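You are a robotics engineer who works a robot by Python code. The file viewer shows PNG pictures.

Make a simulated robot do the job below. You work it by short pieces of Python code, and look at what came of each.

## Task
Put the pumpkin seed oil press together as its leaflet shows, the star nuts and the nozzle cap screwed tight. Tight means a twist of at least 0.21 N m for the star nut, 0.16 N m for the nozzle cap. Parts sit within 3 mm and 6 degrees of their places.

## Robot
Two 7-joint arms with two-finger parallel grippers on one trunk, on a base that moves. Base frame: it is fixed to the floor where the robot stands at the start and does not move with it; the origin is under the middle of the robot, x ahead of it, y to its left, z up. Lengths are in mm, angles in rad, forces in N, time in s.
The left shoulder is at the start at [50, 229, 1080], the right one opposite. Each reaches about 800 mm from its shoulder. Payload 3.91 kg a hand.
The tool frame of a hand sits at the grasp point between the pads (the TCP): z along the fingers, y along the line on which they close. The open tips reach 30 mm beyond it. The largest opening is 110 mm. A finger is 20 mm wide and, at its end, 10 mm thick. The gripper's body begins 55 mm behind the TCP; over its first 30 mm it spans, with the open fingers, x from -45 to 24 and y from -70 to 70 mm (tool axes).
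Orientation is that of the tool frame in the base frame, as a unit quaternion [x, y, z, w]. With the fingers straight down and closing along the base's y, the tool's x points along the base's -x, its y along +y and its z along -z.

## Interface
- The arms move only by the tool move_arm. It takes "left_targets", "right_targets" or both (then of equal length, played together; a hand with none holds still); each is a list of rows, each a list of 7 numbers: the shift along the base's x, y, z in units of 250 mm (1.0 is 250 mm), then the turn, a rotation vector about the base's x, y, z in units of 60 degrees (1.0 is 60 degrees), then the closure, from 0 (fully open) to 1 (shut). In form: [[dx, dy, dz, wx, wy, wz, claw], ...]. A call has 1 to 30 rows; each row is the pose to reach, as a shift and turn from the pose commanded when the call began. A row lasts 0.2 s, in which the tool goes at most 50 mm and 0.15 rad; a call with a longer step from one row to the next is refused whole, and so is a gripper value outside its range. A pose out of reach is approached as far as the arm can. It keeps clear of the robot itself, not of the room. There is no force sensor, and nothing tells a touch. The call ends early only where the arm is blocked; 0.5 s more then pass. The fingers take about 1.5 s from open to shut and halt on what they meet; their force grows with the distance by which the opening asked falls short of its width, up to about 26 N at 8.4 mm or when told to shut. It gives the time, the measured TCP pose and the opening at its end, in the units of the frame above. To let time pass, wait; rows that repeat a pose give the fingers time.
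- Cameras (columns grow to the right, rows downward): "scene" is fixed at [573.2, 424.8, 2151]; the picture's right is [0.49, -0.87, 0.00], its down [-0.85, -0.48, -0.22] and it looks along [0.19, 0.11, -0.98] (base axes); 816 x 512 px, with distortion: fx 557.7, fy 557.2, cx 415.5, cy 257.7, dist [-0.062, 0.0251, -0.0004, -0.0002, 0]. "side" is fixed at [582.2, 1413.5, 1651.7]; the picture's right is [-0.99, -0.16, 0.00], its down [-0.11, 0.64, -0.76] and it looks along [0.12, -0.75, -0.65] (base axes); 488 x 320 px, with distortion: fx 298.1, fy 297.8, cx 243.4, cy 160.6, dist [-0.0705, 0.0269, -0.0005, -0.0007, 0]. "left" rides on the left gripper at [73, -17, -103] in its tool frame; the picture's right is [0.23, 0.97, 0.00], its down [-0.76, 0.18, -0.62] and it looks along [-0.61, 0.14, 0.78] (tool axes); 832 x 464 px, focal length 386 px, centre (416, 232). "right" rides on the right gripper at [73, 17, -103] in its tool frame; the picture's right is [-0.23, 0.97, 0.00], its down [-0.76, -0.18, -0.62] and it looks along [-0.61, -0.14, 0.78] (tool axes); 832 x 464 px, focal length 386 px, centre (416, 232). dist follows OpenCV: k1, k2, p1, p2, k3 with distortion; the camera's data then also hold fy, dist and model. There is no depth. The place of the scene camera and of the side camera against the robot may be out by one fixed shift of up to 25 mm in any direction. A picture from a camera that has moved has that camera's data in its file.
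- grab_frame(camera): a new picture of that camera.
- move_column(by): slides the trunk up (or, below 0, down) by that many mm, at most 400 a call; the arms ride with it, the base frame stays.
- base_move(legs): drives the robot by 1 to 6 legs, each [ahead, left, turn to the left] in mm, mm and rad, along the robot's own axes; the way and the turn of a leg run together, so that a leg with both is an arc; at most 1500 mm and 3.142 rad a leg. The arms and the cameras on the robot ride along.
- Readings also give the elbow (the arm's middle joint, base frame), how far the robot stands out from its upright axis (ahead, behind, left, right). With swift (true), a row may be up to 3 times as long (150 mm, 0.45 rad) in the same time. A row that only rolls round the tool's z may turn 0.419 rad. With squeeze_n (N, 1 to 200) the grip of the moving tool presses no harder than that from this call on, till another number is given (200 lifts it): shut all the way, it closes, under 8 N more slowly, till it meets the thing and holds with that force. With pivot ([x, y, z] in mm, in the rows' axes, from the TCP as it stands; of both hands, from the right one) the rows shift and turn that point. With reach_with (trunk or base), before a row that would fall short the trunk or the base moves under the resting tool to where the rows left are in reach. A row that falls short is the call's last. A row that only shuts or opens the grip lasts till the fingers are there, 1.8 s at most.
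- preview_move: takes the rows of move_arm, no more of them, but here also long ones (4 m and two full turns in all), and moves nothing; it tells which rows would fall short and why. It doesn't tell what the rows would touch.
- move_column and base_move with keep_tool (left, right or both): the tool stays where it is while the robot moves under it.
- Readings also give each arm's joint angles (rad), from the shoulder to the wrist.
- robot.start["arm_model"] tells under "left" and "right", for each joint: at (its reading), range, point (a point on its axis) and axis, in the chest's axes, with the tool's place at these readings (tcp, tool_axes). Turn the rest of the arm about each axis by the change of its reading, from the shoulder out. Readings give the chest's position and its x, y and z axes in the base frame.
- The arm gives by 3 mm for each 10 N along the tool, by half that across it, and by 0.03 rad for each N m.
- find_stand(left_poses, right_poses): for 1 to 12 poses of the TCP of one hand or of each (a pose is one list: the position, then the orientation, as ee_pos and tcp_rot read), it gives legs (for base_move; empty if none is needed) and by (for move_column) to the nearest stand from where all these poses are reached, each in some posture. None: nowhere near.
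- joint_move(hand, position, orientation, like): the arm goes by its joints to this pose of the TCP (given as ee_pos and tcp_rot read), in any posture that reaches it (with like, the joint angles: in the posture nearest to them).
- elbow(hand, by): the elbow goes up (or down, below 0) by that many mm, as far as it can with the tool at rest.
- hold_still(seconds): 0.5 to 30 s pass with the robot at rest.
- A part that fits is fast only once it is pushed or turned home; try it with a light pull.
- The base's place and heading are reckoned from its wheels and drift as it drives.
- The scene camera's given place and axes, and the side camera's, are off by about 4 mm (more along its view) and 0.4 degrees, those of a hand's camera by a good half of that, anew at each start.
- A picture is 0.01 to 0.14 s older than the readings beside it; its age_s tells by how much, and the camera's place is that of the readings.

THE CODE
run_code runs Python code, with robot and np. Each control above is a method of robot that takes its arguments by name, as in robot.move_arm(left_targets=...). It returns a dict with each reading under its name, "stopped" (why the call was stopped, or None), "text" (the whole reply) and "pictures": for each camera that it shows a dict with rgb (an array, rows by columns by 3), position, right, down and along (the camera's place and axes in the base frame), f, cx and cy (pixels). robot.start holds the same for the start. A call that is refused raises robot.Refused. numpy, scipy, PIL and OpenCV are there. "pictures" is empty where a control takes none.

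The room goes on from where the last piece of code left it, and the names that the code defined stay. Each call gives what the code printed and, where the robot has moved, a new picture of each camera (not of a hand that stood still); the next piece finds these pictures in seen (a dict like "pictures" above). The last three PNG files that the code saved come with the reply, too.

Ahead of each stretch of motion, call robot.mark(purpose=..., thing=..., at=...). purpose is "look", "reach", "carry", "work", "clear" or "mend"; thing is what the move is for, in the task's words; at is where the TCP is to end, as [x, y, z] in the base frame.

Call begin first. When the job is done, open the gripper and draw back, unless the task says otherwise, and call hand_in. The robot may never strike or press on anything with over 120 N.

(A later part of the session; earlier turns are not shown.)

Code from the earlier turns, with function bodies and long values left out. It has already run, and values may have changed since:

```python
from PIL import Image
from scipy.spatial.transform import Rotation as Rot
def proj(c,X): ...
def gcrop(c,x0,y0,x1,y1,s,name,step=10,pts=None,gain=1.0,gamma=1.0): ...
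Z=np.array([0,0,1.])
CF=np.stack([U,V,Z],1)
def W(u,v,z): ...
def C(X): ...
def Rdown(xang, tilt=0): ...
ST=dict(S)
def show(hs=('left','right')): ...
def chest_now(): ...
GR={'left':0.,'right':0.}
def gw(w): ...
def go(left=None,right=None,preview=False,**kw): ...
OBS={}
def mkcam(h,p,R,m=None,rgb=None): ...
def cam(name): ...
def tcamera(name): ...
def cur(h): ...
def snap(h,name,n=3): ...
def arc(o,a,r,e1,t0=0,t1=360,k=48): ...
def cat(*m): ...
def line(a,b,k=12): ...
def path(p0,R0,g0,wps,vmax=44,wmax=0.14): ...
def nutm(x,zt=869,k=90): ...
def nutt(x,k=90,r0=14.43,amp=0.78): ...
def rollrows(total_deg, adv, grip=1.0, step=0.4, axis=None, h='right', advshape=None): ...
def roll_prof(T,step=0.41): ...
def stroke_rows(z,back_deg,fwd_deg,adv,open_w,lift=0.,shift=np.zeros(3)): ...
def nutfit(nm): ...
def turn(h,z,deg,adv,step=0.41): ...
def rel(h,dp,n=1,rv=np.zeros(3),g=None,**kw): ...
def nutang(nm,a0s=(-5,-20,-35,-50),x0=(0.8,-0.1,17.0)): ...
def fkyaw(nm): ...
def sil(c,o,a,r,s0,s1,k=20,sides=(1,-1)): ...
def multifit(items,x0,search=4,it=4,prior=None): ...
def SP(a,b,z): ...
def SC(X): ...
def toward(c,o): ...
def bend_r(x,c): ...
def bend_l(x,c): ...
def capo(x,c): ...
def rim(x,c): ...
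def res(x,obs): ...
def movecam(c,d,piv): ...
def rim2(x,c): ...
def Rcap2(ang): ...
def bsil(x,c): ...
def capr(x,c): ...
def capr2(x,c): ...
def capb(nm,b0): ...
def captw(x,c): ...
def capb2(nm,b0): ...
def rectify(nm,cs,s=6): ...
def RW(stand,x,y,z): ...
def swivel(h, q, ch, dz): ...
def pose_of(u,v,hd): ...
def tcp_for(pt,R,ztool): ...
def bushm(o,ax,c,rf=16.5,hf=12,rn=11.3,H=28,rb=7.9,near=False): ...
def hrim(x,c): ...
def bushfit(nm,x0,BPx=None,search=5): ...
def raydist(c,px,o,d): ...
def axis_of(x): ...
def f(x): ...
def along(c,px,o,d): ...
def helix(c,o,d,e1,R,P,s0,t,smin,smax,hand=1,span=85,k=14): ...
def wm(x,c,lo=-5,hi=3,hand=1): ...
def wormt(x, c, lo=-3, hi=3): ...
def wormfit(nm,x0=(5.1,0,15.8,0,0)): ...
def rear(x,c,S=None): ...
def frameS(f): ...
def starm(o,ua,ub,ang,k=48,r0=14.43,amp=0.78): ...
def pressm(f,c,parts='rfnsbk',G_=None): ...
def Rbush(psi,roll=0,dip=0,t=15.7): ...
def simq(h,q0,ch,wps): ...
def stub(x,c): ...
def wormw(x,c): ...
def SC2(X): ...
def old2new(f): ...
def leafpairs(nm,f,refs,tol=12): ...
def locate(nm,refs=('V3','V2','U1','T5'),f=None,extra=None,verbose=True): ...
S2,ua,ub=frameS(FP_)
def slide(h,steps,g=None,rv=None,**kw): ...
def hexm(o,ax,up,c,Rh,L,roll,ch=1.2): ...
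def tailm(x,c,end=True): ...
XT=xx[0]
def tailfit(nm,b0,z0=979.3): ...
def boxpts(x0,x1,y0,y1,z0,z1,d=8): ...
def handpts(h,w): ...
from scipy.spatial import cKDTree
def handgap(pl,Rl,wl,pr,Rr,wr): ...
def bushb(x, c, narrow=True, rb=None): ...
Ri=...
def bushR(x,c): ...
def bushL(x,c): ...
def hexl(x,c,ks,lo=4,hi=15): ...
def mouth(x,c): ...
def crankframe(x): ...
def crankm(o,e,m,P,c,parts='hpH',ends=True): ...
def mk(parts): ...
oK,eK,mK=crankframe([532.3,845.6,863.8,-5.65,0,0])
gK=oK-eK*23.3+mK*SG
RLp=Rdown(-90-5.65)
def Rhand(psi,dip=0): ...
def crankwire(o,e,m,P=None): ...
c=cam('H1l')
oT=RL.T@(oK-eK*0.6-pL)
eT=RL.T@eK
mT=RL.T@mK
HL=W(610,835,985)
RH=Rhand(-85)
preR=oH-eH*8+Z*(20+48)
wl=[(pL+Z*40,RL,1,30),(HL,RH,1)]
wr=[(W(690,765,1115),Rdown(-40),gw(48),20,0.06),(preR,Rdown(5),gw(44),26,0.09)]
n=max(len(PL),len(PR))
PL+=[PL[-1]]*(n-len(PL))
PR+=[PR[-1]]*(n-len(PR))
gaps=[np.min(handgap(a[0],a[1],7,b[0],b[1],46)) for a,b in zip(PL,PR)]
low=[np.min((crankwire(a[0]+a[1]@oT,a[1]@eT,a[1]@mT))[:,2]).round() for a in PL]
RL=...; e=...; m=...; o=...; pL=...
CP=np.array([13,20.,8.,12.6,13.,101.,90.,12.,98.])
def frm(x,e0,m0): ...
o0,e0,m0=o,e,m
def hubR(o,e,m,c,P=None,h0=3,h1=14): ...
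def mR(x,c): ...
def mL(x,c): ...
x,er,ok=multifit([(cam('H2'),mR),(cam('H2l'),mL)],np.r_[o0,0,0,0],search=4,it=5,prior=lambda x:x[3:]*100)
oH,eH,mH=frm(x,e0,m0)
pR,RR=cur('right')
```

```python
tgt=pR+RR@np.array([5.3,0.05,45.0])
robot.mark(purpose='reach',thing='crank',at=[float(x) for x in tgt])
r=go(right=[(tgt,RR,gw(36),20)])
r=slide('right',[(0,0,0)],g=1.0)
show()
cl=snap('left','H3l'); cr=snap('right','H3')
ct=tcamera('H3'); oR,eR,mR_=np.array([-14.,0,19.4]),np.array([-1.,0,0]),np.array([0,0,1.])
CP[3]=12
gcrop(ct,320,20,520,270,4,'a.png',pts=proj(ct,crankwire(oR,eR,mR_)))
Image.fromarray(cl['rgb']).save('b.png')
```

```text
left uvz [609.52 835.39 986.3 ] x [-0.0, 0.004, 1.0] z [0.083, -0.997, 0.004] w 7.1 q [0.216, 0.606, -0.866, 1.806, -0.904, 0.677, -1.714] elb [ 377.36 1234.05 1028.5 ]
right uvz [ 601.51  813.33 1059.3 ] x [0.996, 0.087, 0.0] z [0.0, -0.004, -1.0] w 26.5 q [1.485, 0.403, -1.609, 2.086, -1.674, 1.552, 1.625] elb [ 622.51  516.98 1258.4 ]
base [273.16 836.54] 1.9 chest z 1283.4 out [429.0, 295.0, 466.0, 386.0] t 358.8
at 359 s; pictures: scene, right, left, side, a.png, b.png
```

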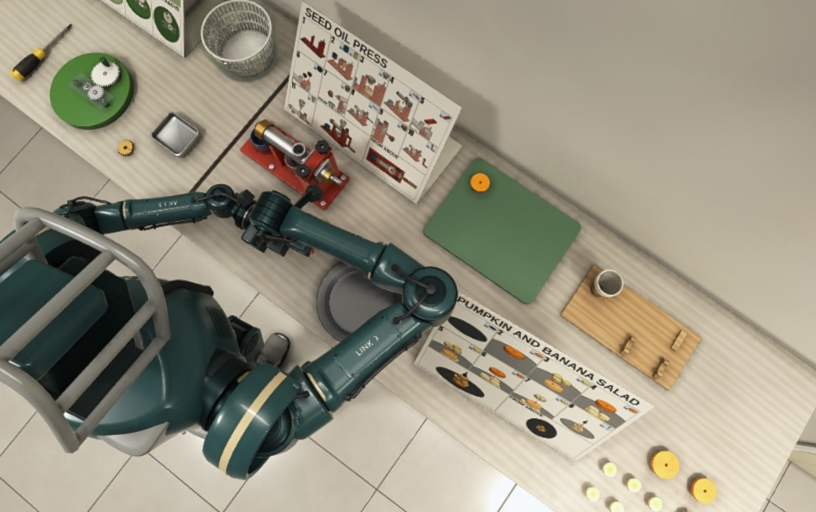

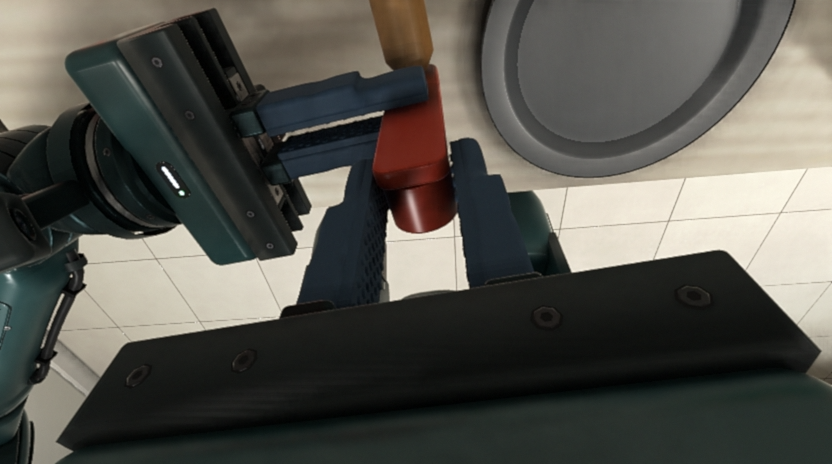

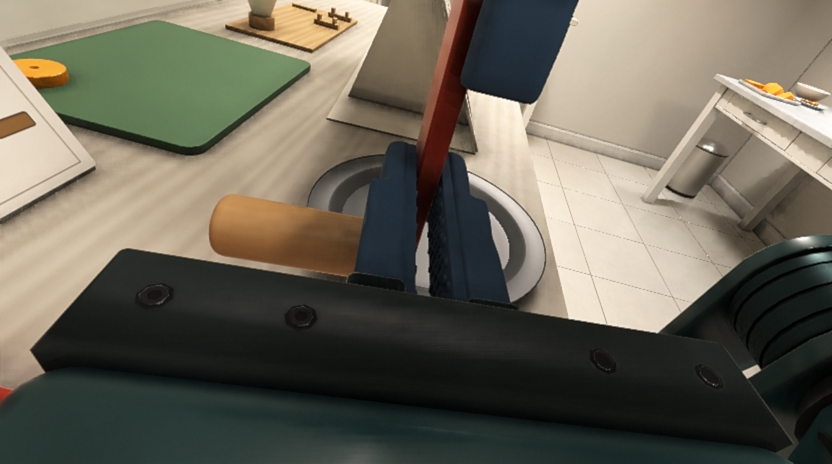

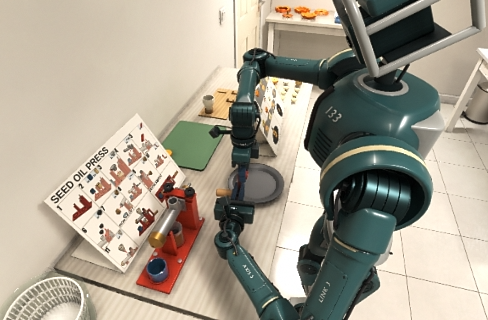

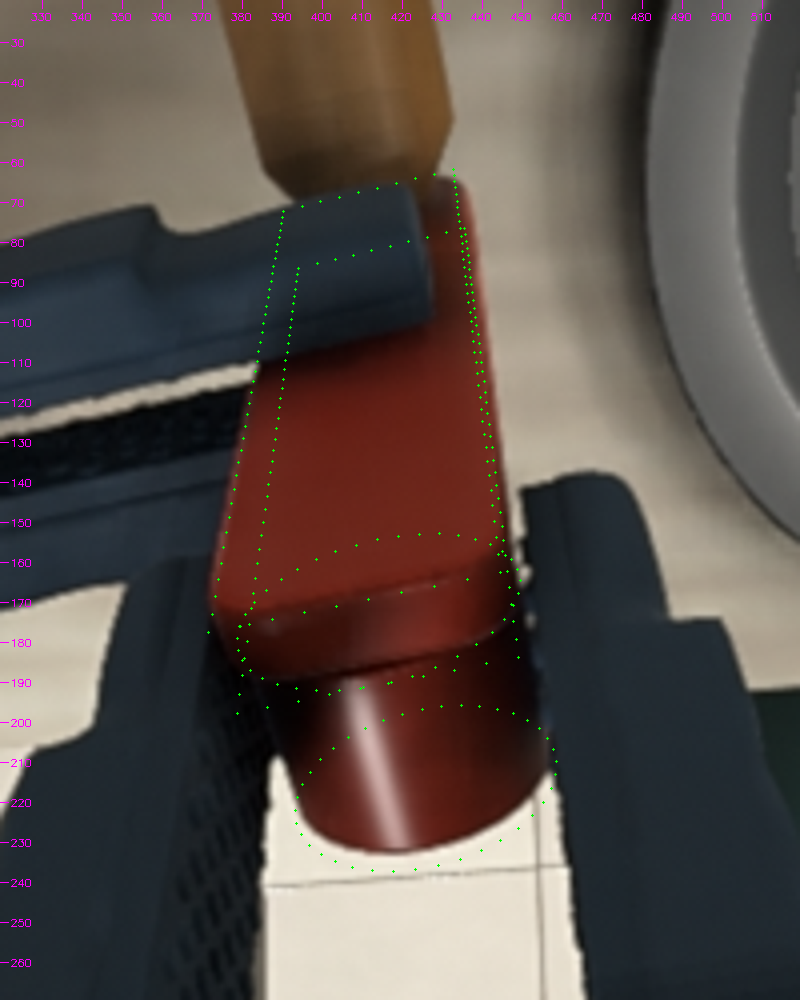

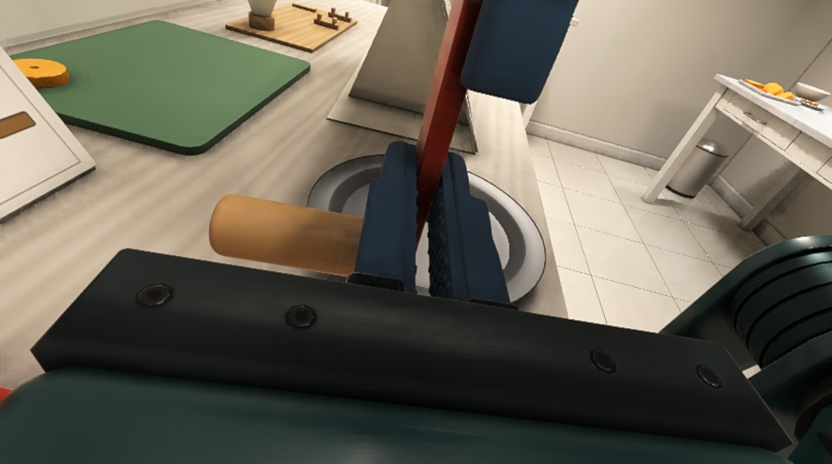

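```python
ct=tcamera('H3')
def mT_(x,c):
    o,e,m=frm(x,eR,mR_); n=np.cross(e,m); b=o-e*(CP[1]+CP[2]-0.5)
    return cat(arc(o,e,CP[0]-0.2,toward(c,o),-65,65,24),line(b+n*12+m*3,b+n*12+m*32,10),line(b-n*12+m*3,b-n*12+m*32,10))
x,er,ok=multifit([(ct,mT_)],np.r_[-12.7,0,20.3,0,0,0],search=4,it=5,prior=lambda x:np.r_[x[3:]*100,(x[2]-20.5)*1.0]); print(np.round(x[:3],2),np.degrees(x[3:]).round(2),er,ok)
oR=x[:3].copy()
pre=S2(1.0,-82+oR[0],979.8+oR[2]); opn=S2(0.6,-82,979.8)
qL=ST['left_joint angles']; ch=chest_now(); pL,RL=cur('left')
for hp,psi,dip in (((615,915,1000),-75,0),((620,915,1000),-85,0),((625,905,985),-80,-5),((610,900,975),-75,-10)):
    R_=Rhand(psi,dip); c=mkcam('left',W(*hp),R_); d=c['position']-opn
    print(hp,psi,dip,'cam',C(c['position']).round(),'px',proj(c,np.array([opn,S2(0.5,-69,979.8),S2(0.5,-43,979.8),S2(-34,0,1026),S2(-50,-12,1000),S2(0,-104,879)])).round().tolist(),'angle',round(np.degrees(np.arccos(d@ub/np.linalg.norm(d)))),'dist',round(np.linalg.norm(d)))
    print('   ',simq('left',qL,ch,[(pL-RL[:,2]*40,RL,0),(W(*hp),R_,0)])[0][-1].round(2),handgap(W(*hp),R_,40,S2(1,-60,1000),Ri,26))
```

```text
[-9.7   0.03 16.48] [-0.25  0.07  3.21] 0.18 [0.98]
(615, 915, 1000) -75 0 cam [ 606. 1018. 1072.] px [[206.0, 67.0], [189.0, 72.0], [150.0, 84.0], [103.0, 10.0], [184.0, 93.0], [240.0, 192.0]] angle 45 dist 274
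    [ 0.02  0.79 -0.65  1.94 -0.77  0.63 -1.8   0.  ] [[98.0, 71.4], [151.8, 124.7]]
(620, 915, 1000) -85 0 cam [ 630. 1018. 1072.] px [[154.0, 73.0], [137.0, 81.0], [96.0, 97.0], [54.0, 23.0], [153.0, 109.0], [201.0, 204.0]] angle 42 dist 260
    [ 0.16  0.77 -0.71  1.82 -0.76  0.83 -1.76  0.02] [[94.9, 69.1], [135.1, 111.5]]
(625, 905, 985) -80 -5 cam [ 624. 1014. 1048.] px [[179.0, 69.0], [161.0, 73.0], [117.0, 82.0], [68.0, -25.0], [165.0, 79.0], [217.0, 211.0]] angle 42 dist 253
    [ 0.08  0.67 -0.66  1.76 -0.71  0.82 -1.89  0.02] [[86.0, 72.2], [131.8, 116.1]]
(610, 900, 975) -75 -10 cam [ 599. 1014. 1029.] px [[177.0, 64.0], [157.0, 64.0], [109.0, 66.0], [43.0, -66.0], [137.0, 45.0], [212.0, 212.0]] angle 45 dist 264
    [-0.05  0.6  -0.6   1.76 -0.66  0.82 -2.04  0.  ] [[98.7, 86.2], [143.6, 129.2]]
at 359 s; pictures: none, as the robot has not moved
```

```python
oR=np.array([-12.9,0,20.8])
pre=S2(1.0,-82+oR[0],979.8+oR[2])
robot.mark(purpose='carry',thing='crank',at=[float(x) for x in pre])
r=slide('left',[(0,0,0)],g=gw(36))
pL,RL=cur('left'); pR,RR=cur('right')
wl=[(pL-RL[:,2]*42,RL,gw(36),26),(W(615,915,1000),Rhand(-75),gw(36),16,0.06)]
wr=[(pR+Z*1,RR,1,0.5),(W(700,785,1025),Rdown(-55),1),(pre,Ri,1,26,0.12)]
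PL=path(pL,RL,GR['left'],wl); PR=path(pR,RR,1,wr); n=max(len(PL),len(PR)); print(len(PL),len(PR)); PL+=[PL[-1]]*(n-len(PL)); PR+=[PR[-1]]*(n-len(PR))
cg=[]
for a,b in zip(PL,PR):
    Lp=np.vstack([X@a[1].T+a[0] for X in handpts('left',36)]); K=crankwire(b[0]+b[1]@oR,b[1]@eR,b[1]@mR_)
    cg.append((int(np.min(handgap(a[0],a[1],36,b[0],b[1],26))),int(cKDTree(Lp).query(K)[0].min()),int(K[:,2].min())))
print(cg)
Q,_=simq('right',ST['right_joint angles'],chest_now(),wr); print(Q[:,6].round(2),Q[:,7].max())
if min(c_[1] for c_ in cg)>=12 and Q[:,6].max()<2.88:
    r=go(left=wl,right=wr); show()
    cl=snap('left','H4l'); cr=snap('right','H4'); locate('H4'); locate('H4l')
    gcrop(cl,120,20,280,150,7,'a.png',gamma=0.7); gcrop(cr,320,20,520,310,3.5,'b.png')
```

```text
6 16
[(32, 13, 937), (34, 18, 938), (34, 35, 933), (43, 51, 929), (58, 65, 924), (67, 75, 920), (73, 80, 915), (83, 87, 911), (96, 96, 906), (104, 105, 902), (103, 109, 897), (102, 110, 893), (104, 114, 889), (95, 119, 885), (90, 126, 880), (89, 130, 879)]
[1.63 1.63 1.63 1.63 1.69 1.78 1.87 1.96 2.05 2.14 2.23 2.32 2.41 2.49 2.57 2.65 2.73 2.76] 0.0014016373972526009
left uvz [ 614.33  916.48 1000.4 ] x [-0.003, 0.0, 1.0] z [0.257, -0.966, 0.001] w 36.3 q [0.026, 0.792, -0.66, 1.934, -0.75, 0.627, -1.815] elb [ 331.89 1281.64 1057.1 ]
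right uvz [769.37 805.87 999.6 ] x [-0.049, -0.999, -0.001] z [-0.004, 0.001, -1.0] w 26.5 q [1.358, 0.305, -1.564, 1.4, -1.758, 1.484, 2.749] elb [ 627.21  544.2  1219.2 ]
base [273.16 836.54] 1.9 chest z 1283.5 out [555.0, 295.0, 516.0, 363.0] t 363.2
H4 268 pts; shift a,b,z [-0.38 -0.11  0.05] rot mrad [1.2 0.2 1.7] res px 0.15
few points 4
at 363 s; pictures: scene, right, left, side, a.png, b.png
```

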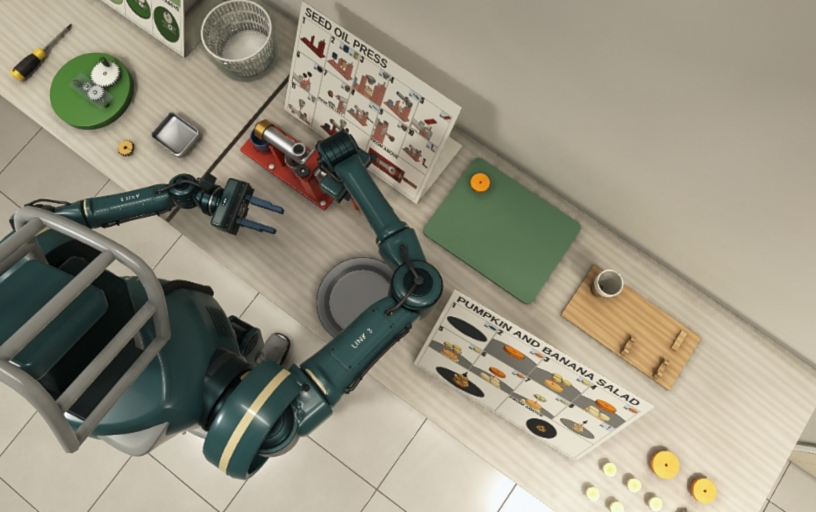

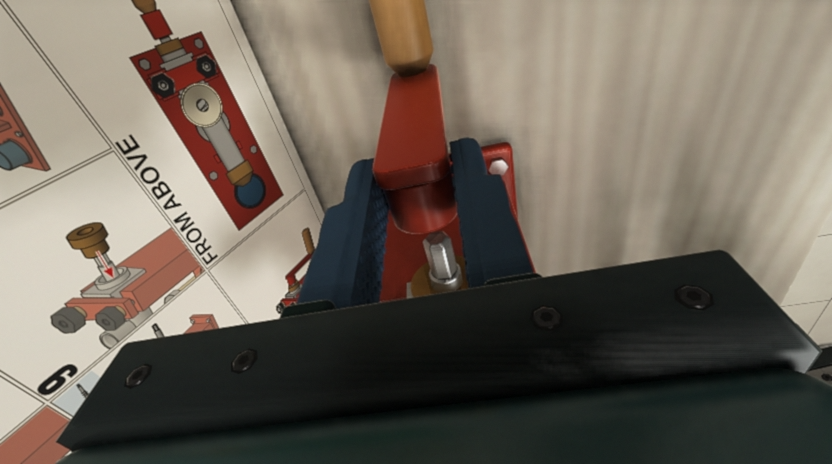

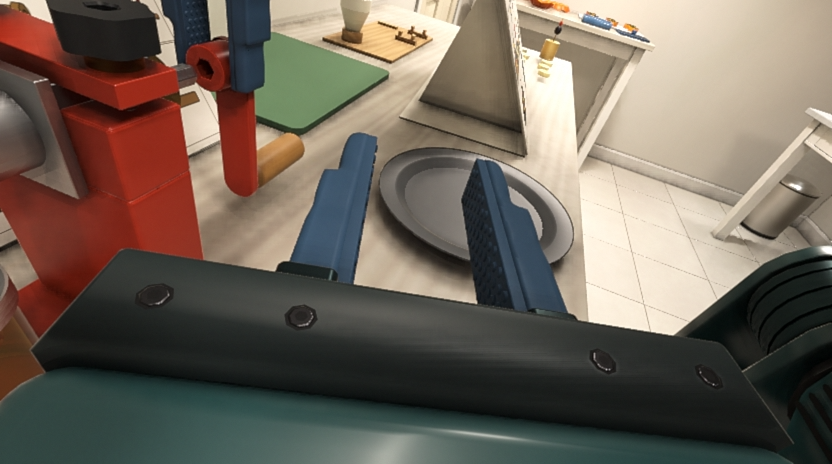

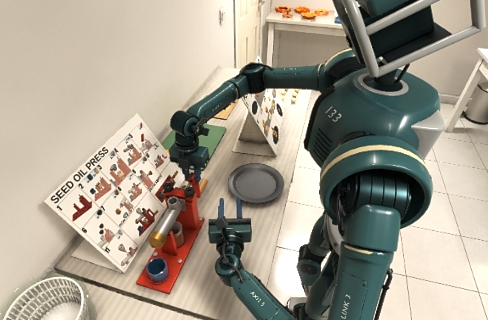

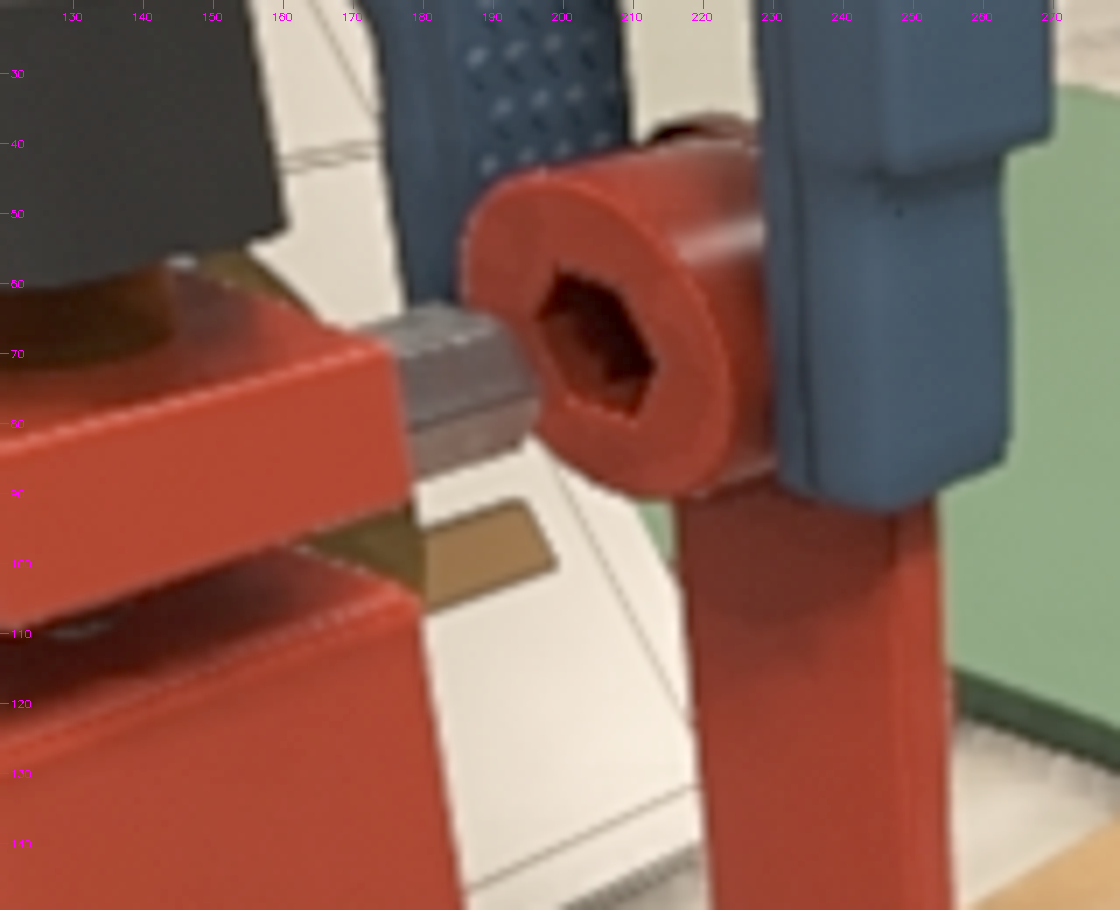

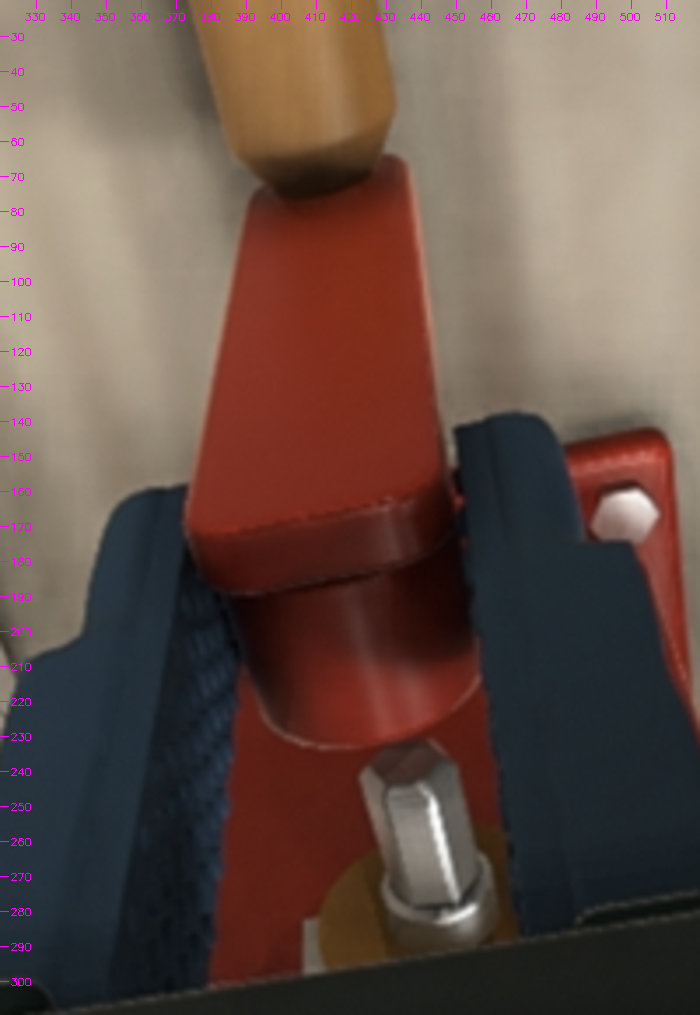

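```python
print(XT)
def hexdirs(roll,ax): 
    e2=np.cross(ax,Z); e2/=np.linalg.norm(e2); e1=np.cross(e2,ax)
    return [np.cos(roll+np.radians(30+60*k))*e1+np.sin(roll+np.radians(30+60*k))*e2 for k in range(6)]
def hexring(o,cs,r,ks=range(6),k=7):
    return cat(*[line(o+(cs[i]*0.8+cs[(i+1)%6]*0.2)*r,o+(cs[i]*0.2+cs[(i+1)%6]*0.8)*r,k) for i in ks])
cL,cR=cam('H4l'),cam('H4')
# left view alone: hole and hub face (b fixed)
def holeL(x,c):
    o=S2(x[0],-82,x[1]); cs=hexdirs(x[2],-ub); return hexring(o,cs,x[3])
xh,e_,ok=multifit([(cL,holeL)],[0.6,979.3,0,6],search=3,it=5); print('hole',np.round(xh,2),np.degrees(xh[2]).round(1),e_,ok)
def faceL(x,c):
    o=S2(x[0],-82,x[1]); return cat(arc(o,ub,x[2],Z,20,75,12),arc(o,ub,x[2],Z,130,190,12),arc(o,ub,x[2],Z,-150,0,30))
xf,e_,ok=multifit([(cL,faceL)],[0.6,979.3,12.9],search=3,it=5); print('face',np.round(xf,2),e_,ok)
def shaftL(x,c):
    o=S2(x[0],x[1],x[2]); cs=hexdirs(x[3],-ub); r=XT[4]
    return cat(*[line(o+cs[k]*r+ub*2,o+cs[k]*r+ub*9,10) for k in (5,0,1,2)])
xs,e_,ok=multifit([(cL,shaftL)],[0.6,-69.3,979.5,0],search=3,it=5,prior=lambda x:np.array([(x[0]-xh[0])*10,(x[1]+69.3)*10])); print('shaft',np.round(xs,2),np.degrees(xs[3]).round(1),e_,ok)
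gcrop(cL,165,35,240,100,14,'a.png',step=5,gamma=0.7,pts=proj(cL,np.vstack([holeL(xh,cL)[0],faceL(xf,cL)[0],shaftL(xs,cL)[0]])))
```

```text
[   0.51 -132.03  977.31   -0.02    5.61   18.91    0.03   -0.01    4.58]
hole [ -2.12 977.59  -0.05   5.92] -3.0 0.23 [0.62]
face [  3.27 979.03  13.03] 0.12 [1.0]
shaft [ -2.12 -69.3  981.72  -0.05] -3.1 0.28 [0.93]
at 363 s; pictures: a.png
```

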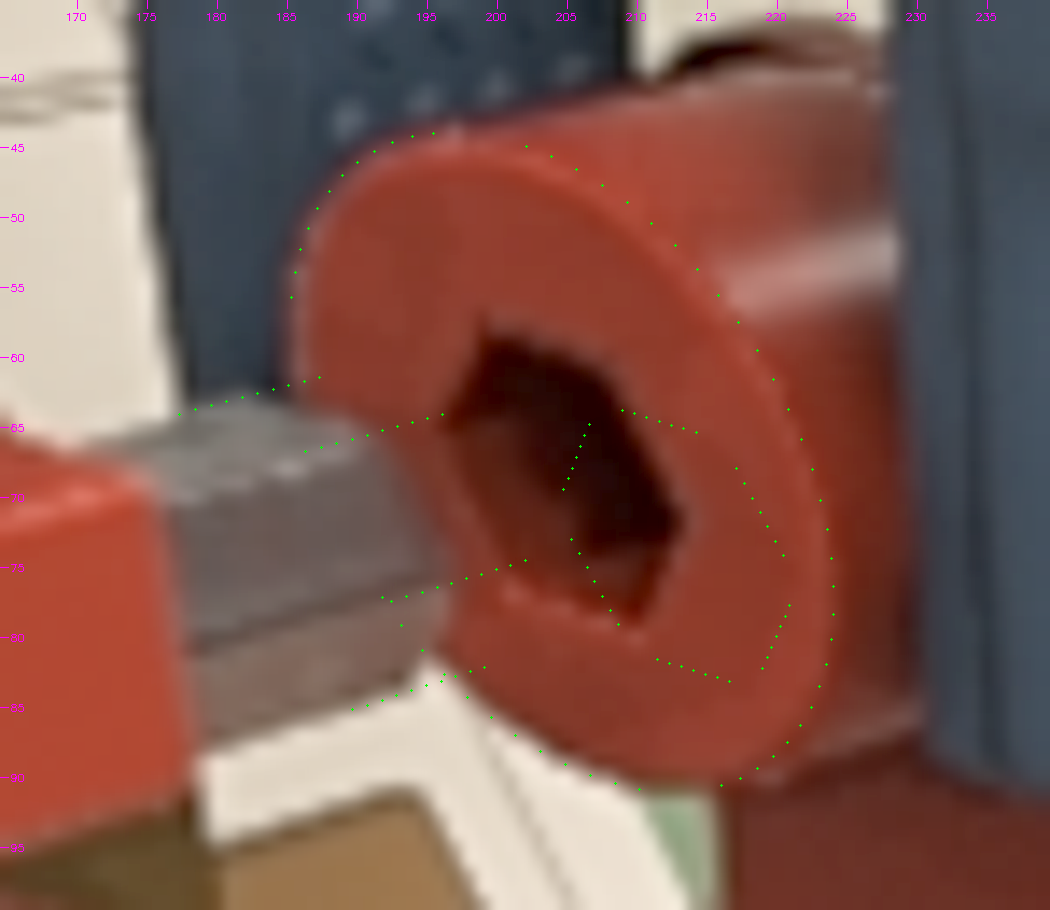

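```python
xh,e_,ok=multifit([(cL,holeL)],[3.2,978.9,0,5.8],search=2.5,it=5); print('hole',np.round(xh,2),np.degrees(xh[2]).round(1),e_,ok)
def shaftL(x,c):
    o=S2(x[0],x[1],x[2]); cs=hexdirs(x[3],-ub); r=XT[4]
    return cat(*[line(o+cs[k]*r+ub*1.5,o+cs[k]*r+ub*(5 if k==5 else 9),10) for k in (5,0,1,2)])
xs,e_,ok=multifit([(cL,shaftL)],[xh[0],-68.5,979.0,0],search=2.5,it=5,prior=lambda x:np.array([(x[0]-xh[0])*10,(x[1]+68.5)*10])); print('shaft',np.round(xs,2),np.degrees(xs[3]).round(1),e_,ok)
gcrop(cL,165,35,240,100,14,'a.png',step=5,gamma=0.7,pts=proj(cL,np.vstack([holeL(xh,cL)[0],faceL(xf,cL)[0],shaftL(xs,cL)[0]])))
# right view
xt,mt=tailfit('H4',-50.3,979.6)
def crankRv(x,c):
    o=S2(*x[:3]); e=ub; m=Rot.from_rotvec(-ub*x[3]).as_matrix()@(-Z); n=np.cross(e,m); b=o-e*27.3
    return cat(arc(o-e*0.5,e,13,toward(c,o),-70,70,30),line(b+n*x[4]+m*3,b+n*x[4]+m*85,30),line(b-n*x[4]+m*3,b-n*x[4]+m*85,30))
xc,e_,ok=multifit([(cR,crankRv)],[0.6,-82,979.3,0,12],search=4,it=5,prior=lambda x:np.array([(x[2]-979.3)*10])); print('crank',np.round(xc,2),np.degrees(xc[3]).round(2),e_,ok)
gcrop(cR,350,50,490,310,4.5,'b.png',pts=proj(cR,np.vstack([crankRv(xc,cR)[0],mt(xt,cR)[0]])))
print(SC2(cur('right')[0]))
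```

```text
hole [  3.27 978.85  -0.01   6.03] -0.6 0.05 [1.0]
shaft [  3.27 -68.5  978.76   0.01] 0.4 0.46 [0.97]
H4 shoulder [  0.7  -51.52 981.44] roll 0.6 0.25 [1.0]
crank [  2.   -81.52 979.3   -0.01  12.54] -0.59 0.22 [1.0]
[  2.46 -95.03 999.76]
at 363 s; pictures: a.png, b.png
```

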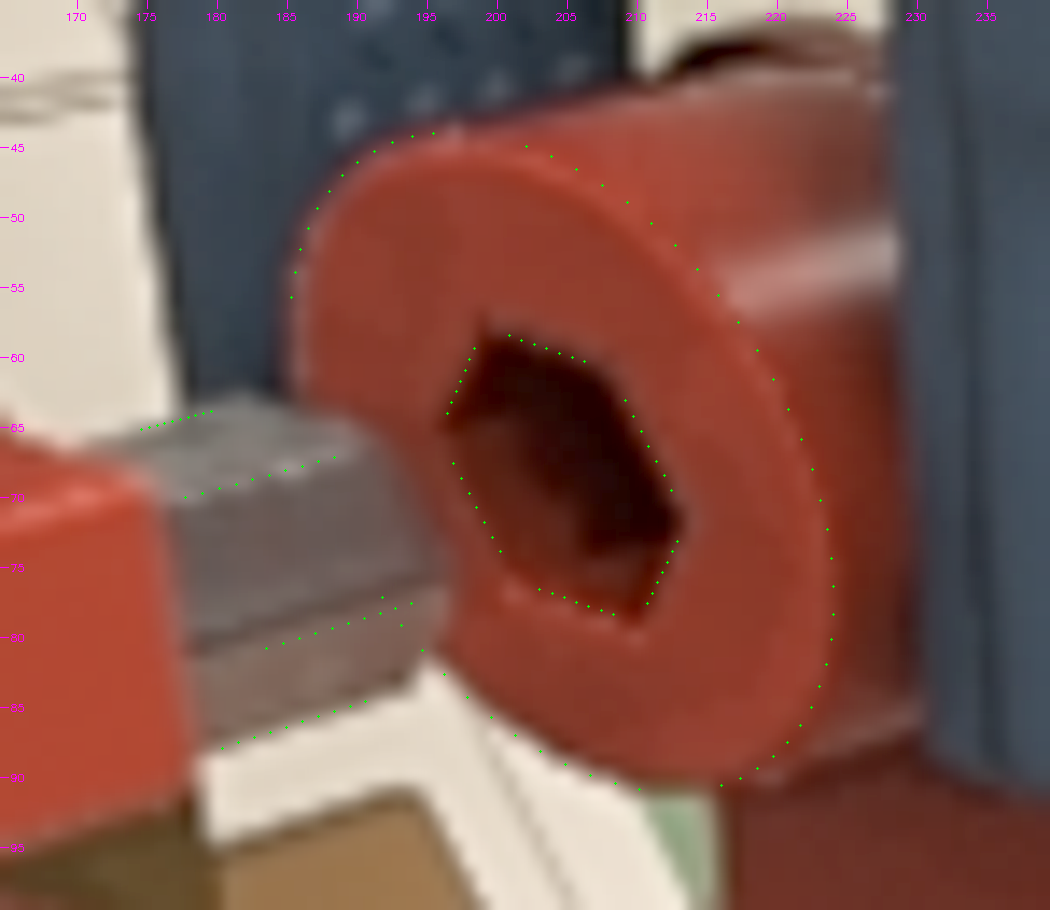

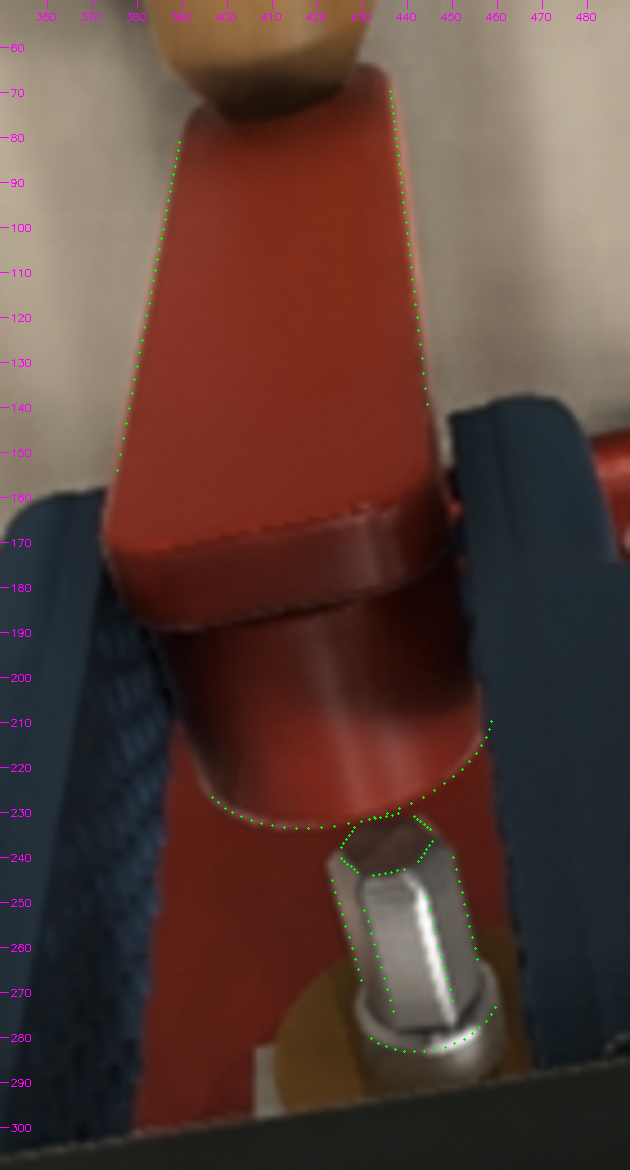

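```python
robot.mark(purpose='work',thing='crank',at=[float(x) for x in S2(1.4,-61,1000.3)])
r=slide('right',[(-1.08,3,0.5),(-1.08,7,0.5),(-1.08,10.5,0.5),(-1.08,13,0.5),(-1.08,15.5,0.5),(-1.08,18,0.5)])
cl=snap('left','H5l'); cr=snap('right','H5'); locate('H5')
print(SC2(cur('right')[0]),ST['right_width'])
gcrop(cl,130,20,260,130,8,'a.png',gamma=0.7); gcrop(cr,340,120,500,310,5,'b.png')
```

```text
H5 303 pts; shift a,b,z [-0.58  0.33 -0.32] rot mrad [-0.7  0.9  1.4] res px 0.18
[   0.56  -78.04 1000.39] 26.5
at 365 s; pictures: scene, right, side, a.png, b.png
```

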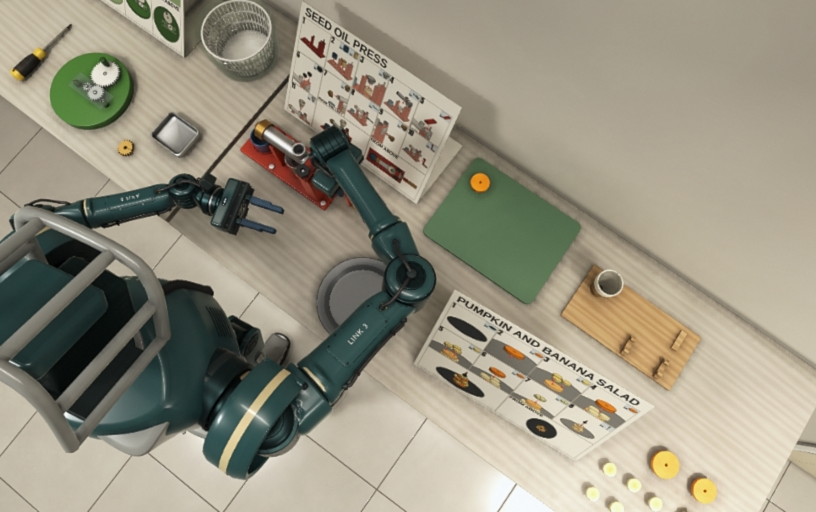

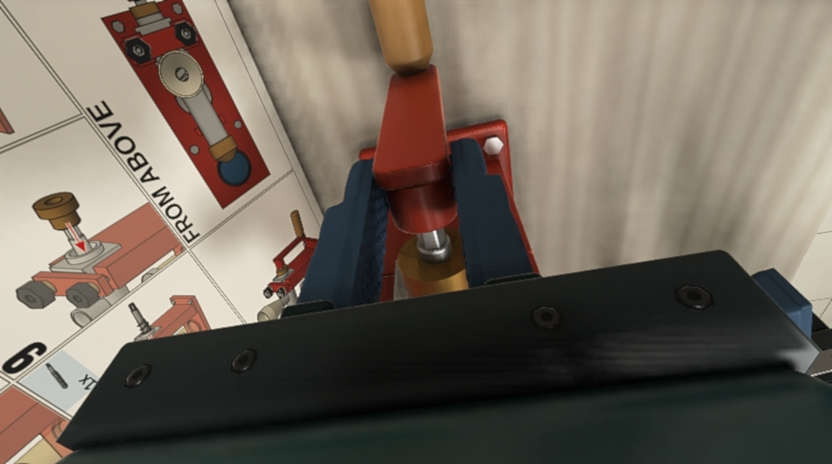

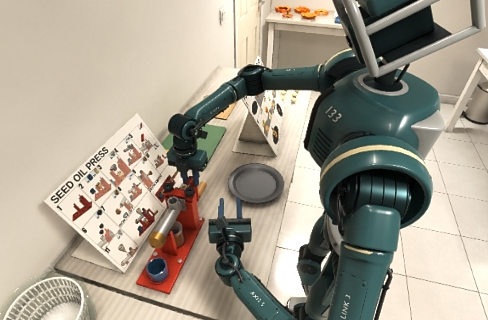

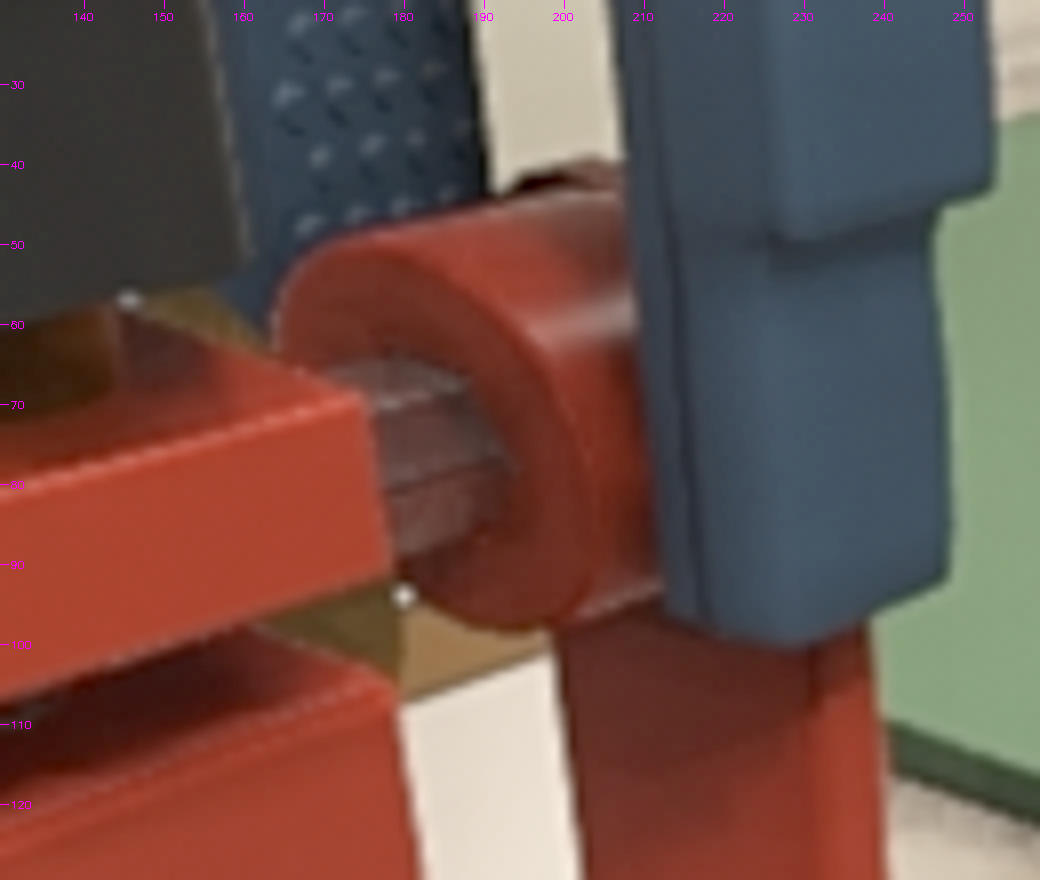

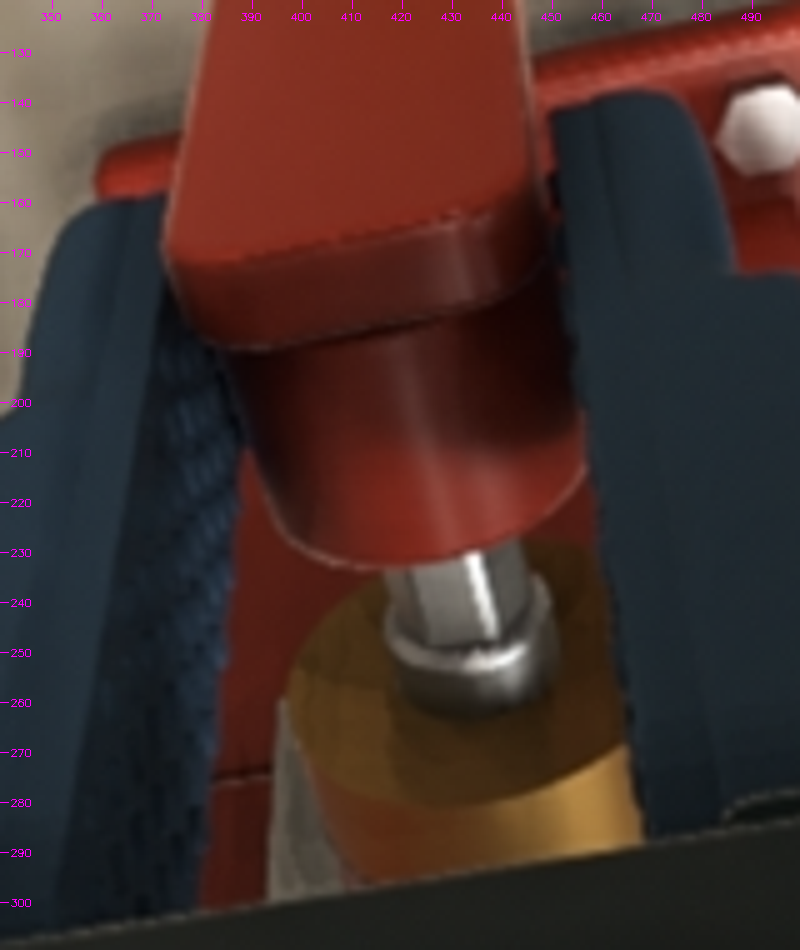

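```python
r=slide('right',[(0.2,4,0),(0.2,8,0),(0.2,11.5,0),(0.2,14,0),(0.2,16.5,0),(0.2,18.5,0)])
cl=snap('left','H6l'); cr=snap('right','H6'); locate('H6')
print(SC2(cur('right')[0]),ST['right_width'])
gcrop(cl,130,20,260,130,8,'a.png',gamma=0.7); gcrop(cr,340,120,500,310,5,'b.png')
```

```text
H6 261 pts; shift a,b,z [-0.13  0.59  0.05] rot mrad [-0.   0.3  0.9] res px 0.2
[   0.78  -61.25 1000.39] 26.5
at 366 s; pictures: scene, right, left, side, a.png, b.png
```

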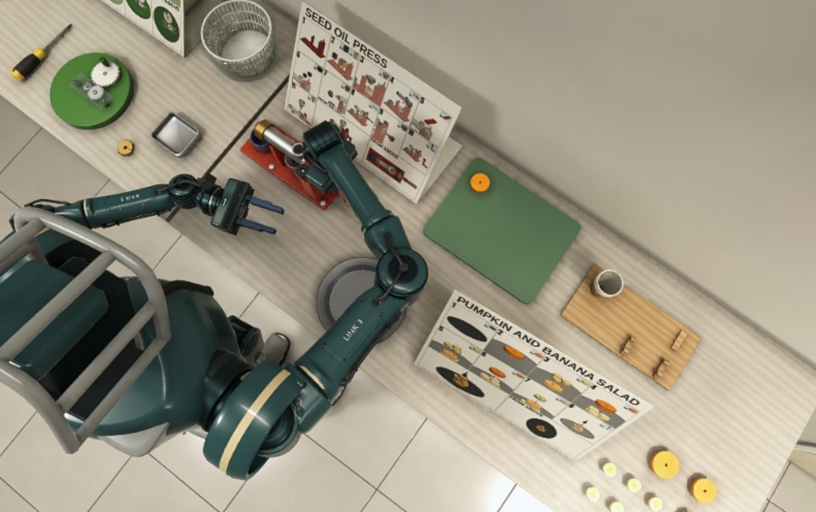

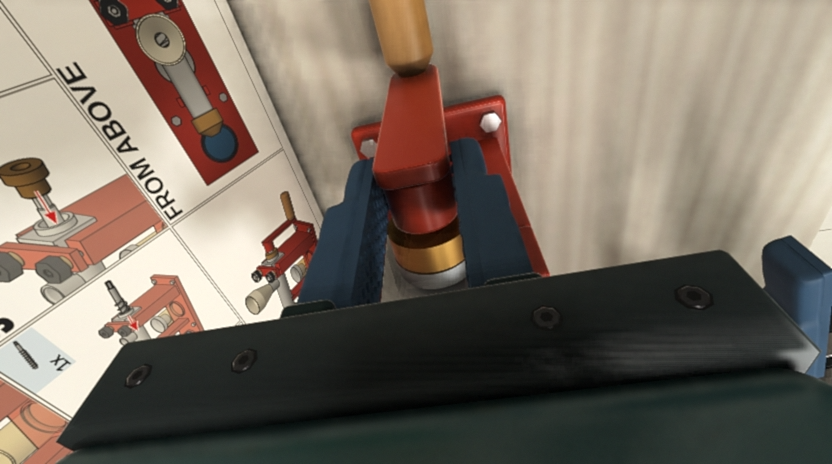

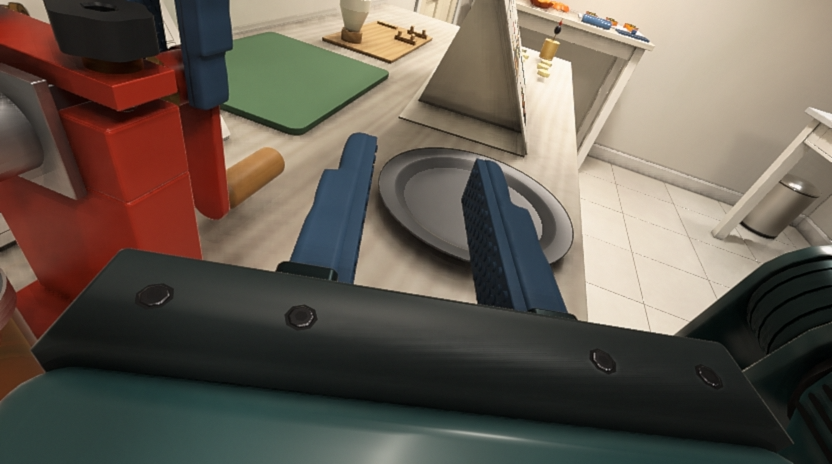

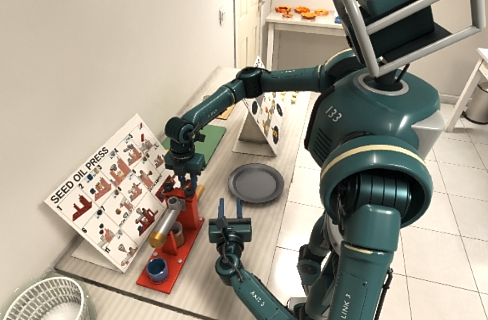

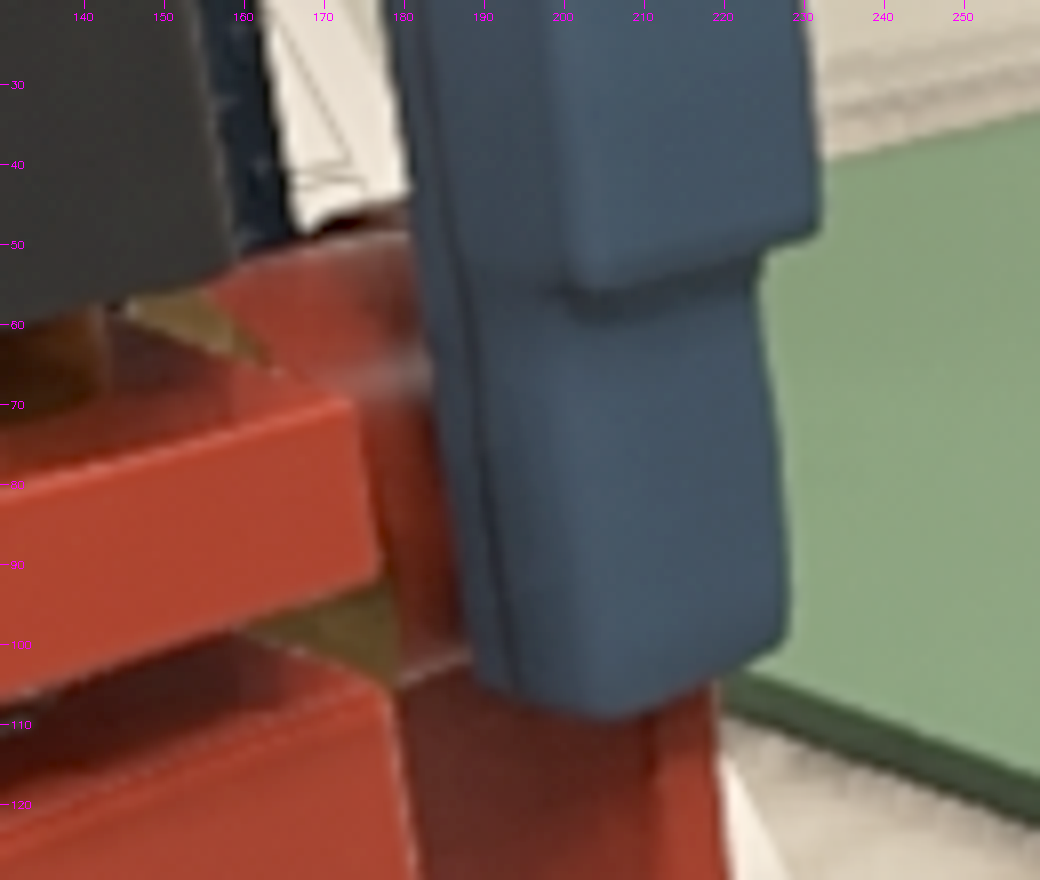

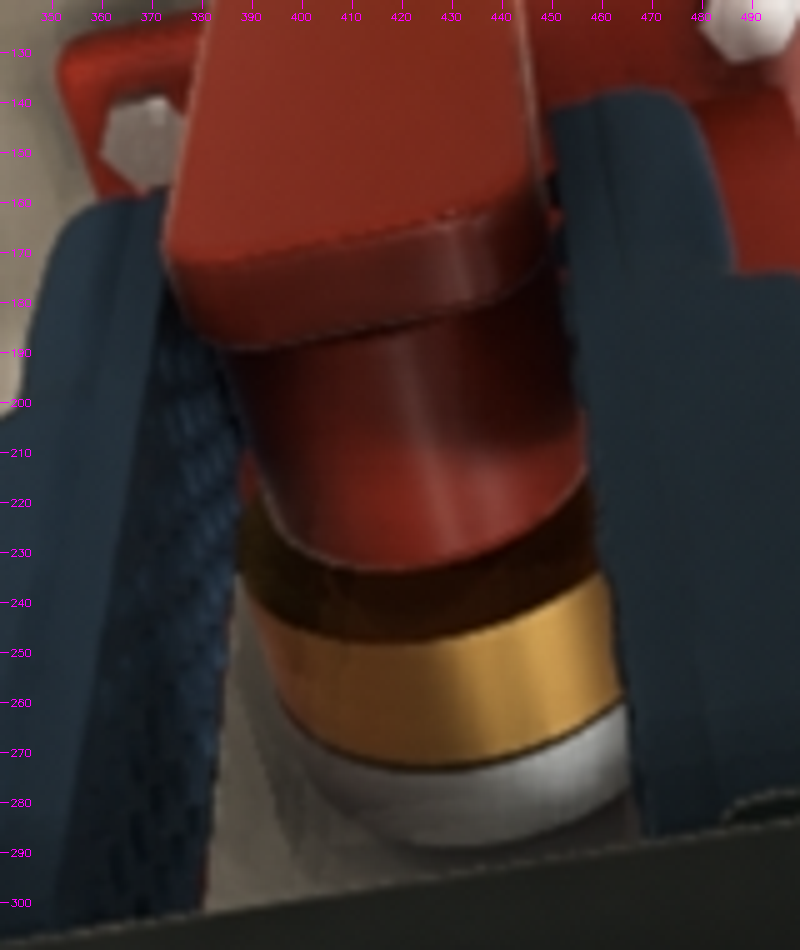

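```python
def ringb(nm,b0,r,a0=0.7,z0=979.7,t=55,search=3):
    c=cam(nm)
    def m(x,c): o=S2(x[1],x[0],z0); return arc(o,ub,r,toward(c,o),-t,t,40)
    x,e,ok=multifit([(c,m)],[b0,a0],search=search,it=4); return np.round(x,2).tolist(),e
for nm in('H6','H5','G6','G5'):
    if nm=='G5': locate('G5',verbose=False)
    print(nm,'bush back',ringb(nm,-43.5,17,t=40),'flange front',ringb(nm,-31.8,17,t=40),'barrel stub end',ringb(nm,-24,17,t=35))
print('hub',ringb('H6',-48.5,13,t=55))
gcrop(OBS['H6'],385,215,475,300,10,'a.png',step=5); gcrop(OBS['G6'],375,185,475,270,10,'b.png',step=5)
```

```text
H6 bush back ([-44.43, 0.68], 0.01) flange front ([-30.94, 1.0], 0.02) barrel stub end ([-22.83, 0.94], 0.02)
numpy/_core/fromnumeric.py:3860: RuntimeWarning: Mean of empty slice.
  return _methods._mean(a, axis=axis, dtype=dtype,
numpy/_core/_methods.py:144: RuntimeWarning: invalid value encountered in scalar divide
  ret = ret.dtype.type(ret / rcount)
H5 bush back ([-44.0, 0.88], 0.01) flange front ([-34.26, -1.1], 0.82) barrel stub end ([-24.0, 0.7], nan)
G6 bush back ([-42.64, 0.78], 0.01) flange front ([-30.76, 0.9], 0.01) barrel stub end ([-25.15, 1.46], 0.33)
G5 bush back ([-44.5, 0.49], 0.04) flange front ([-31.18, 0.84], 0.02) barrel stub end ([-24.92, 2.14], 0.3)
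hub ([-48.07, 0.66], 0.24)
at 366 s; pictures: a.png, b.png
```

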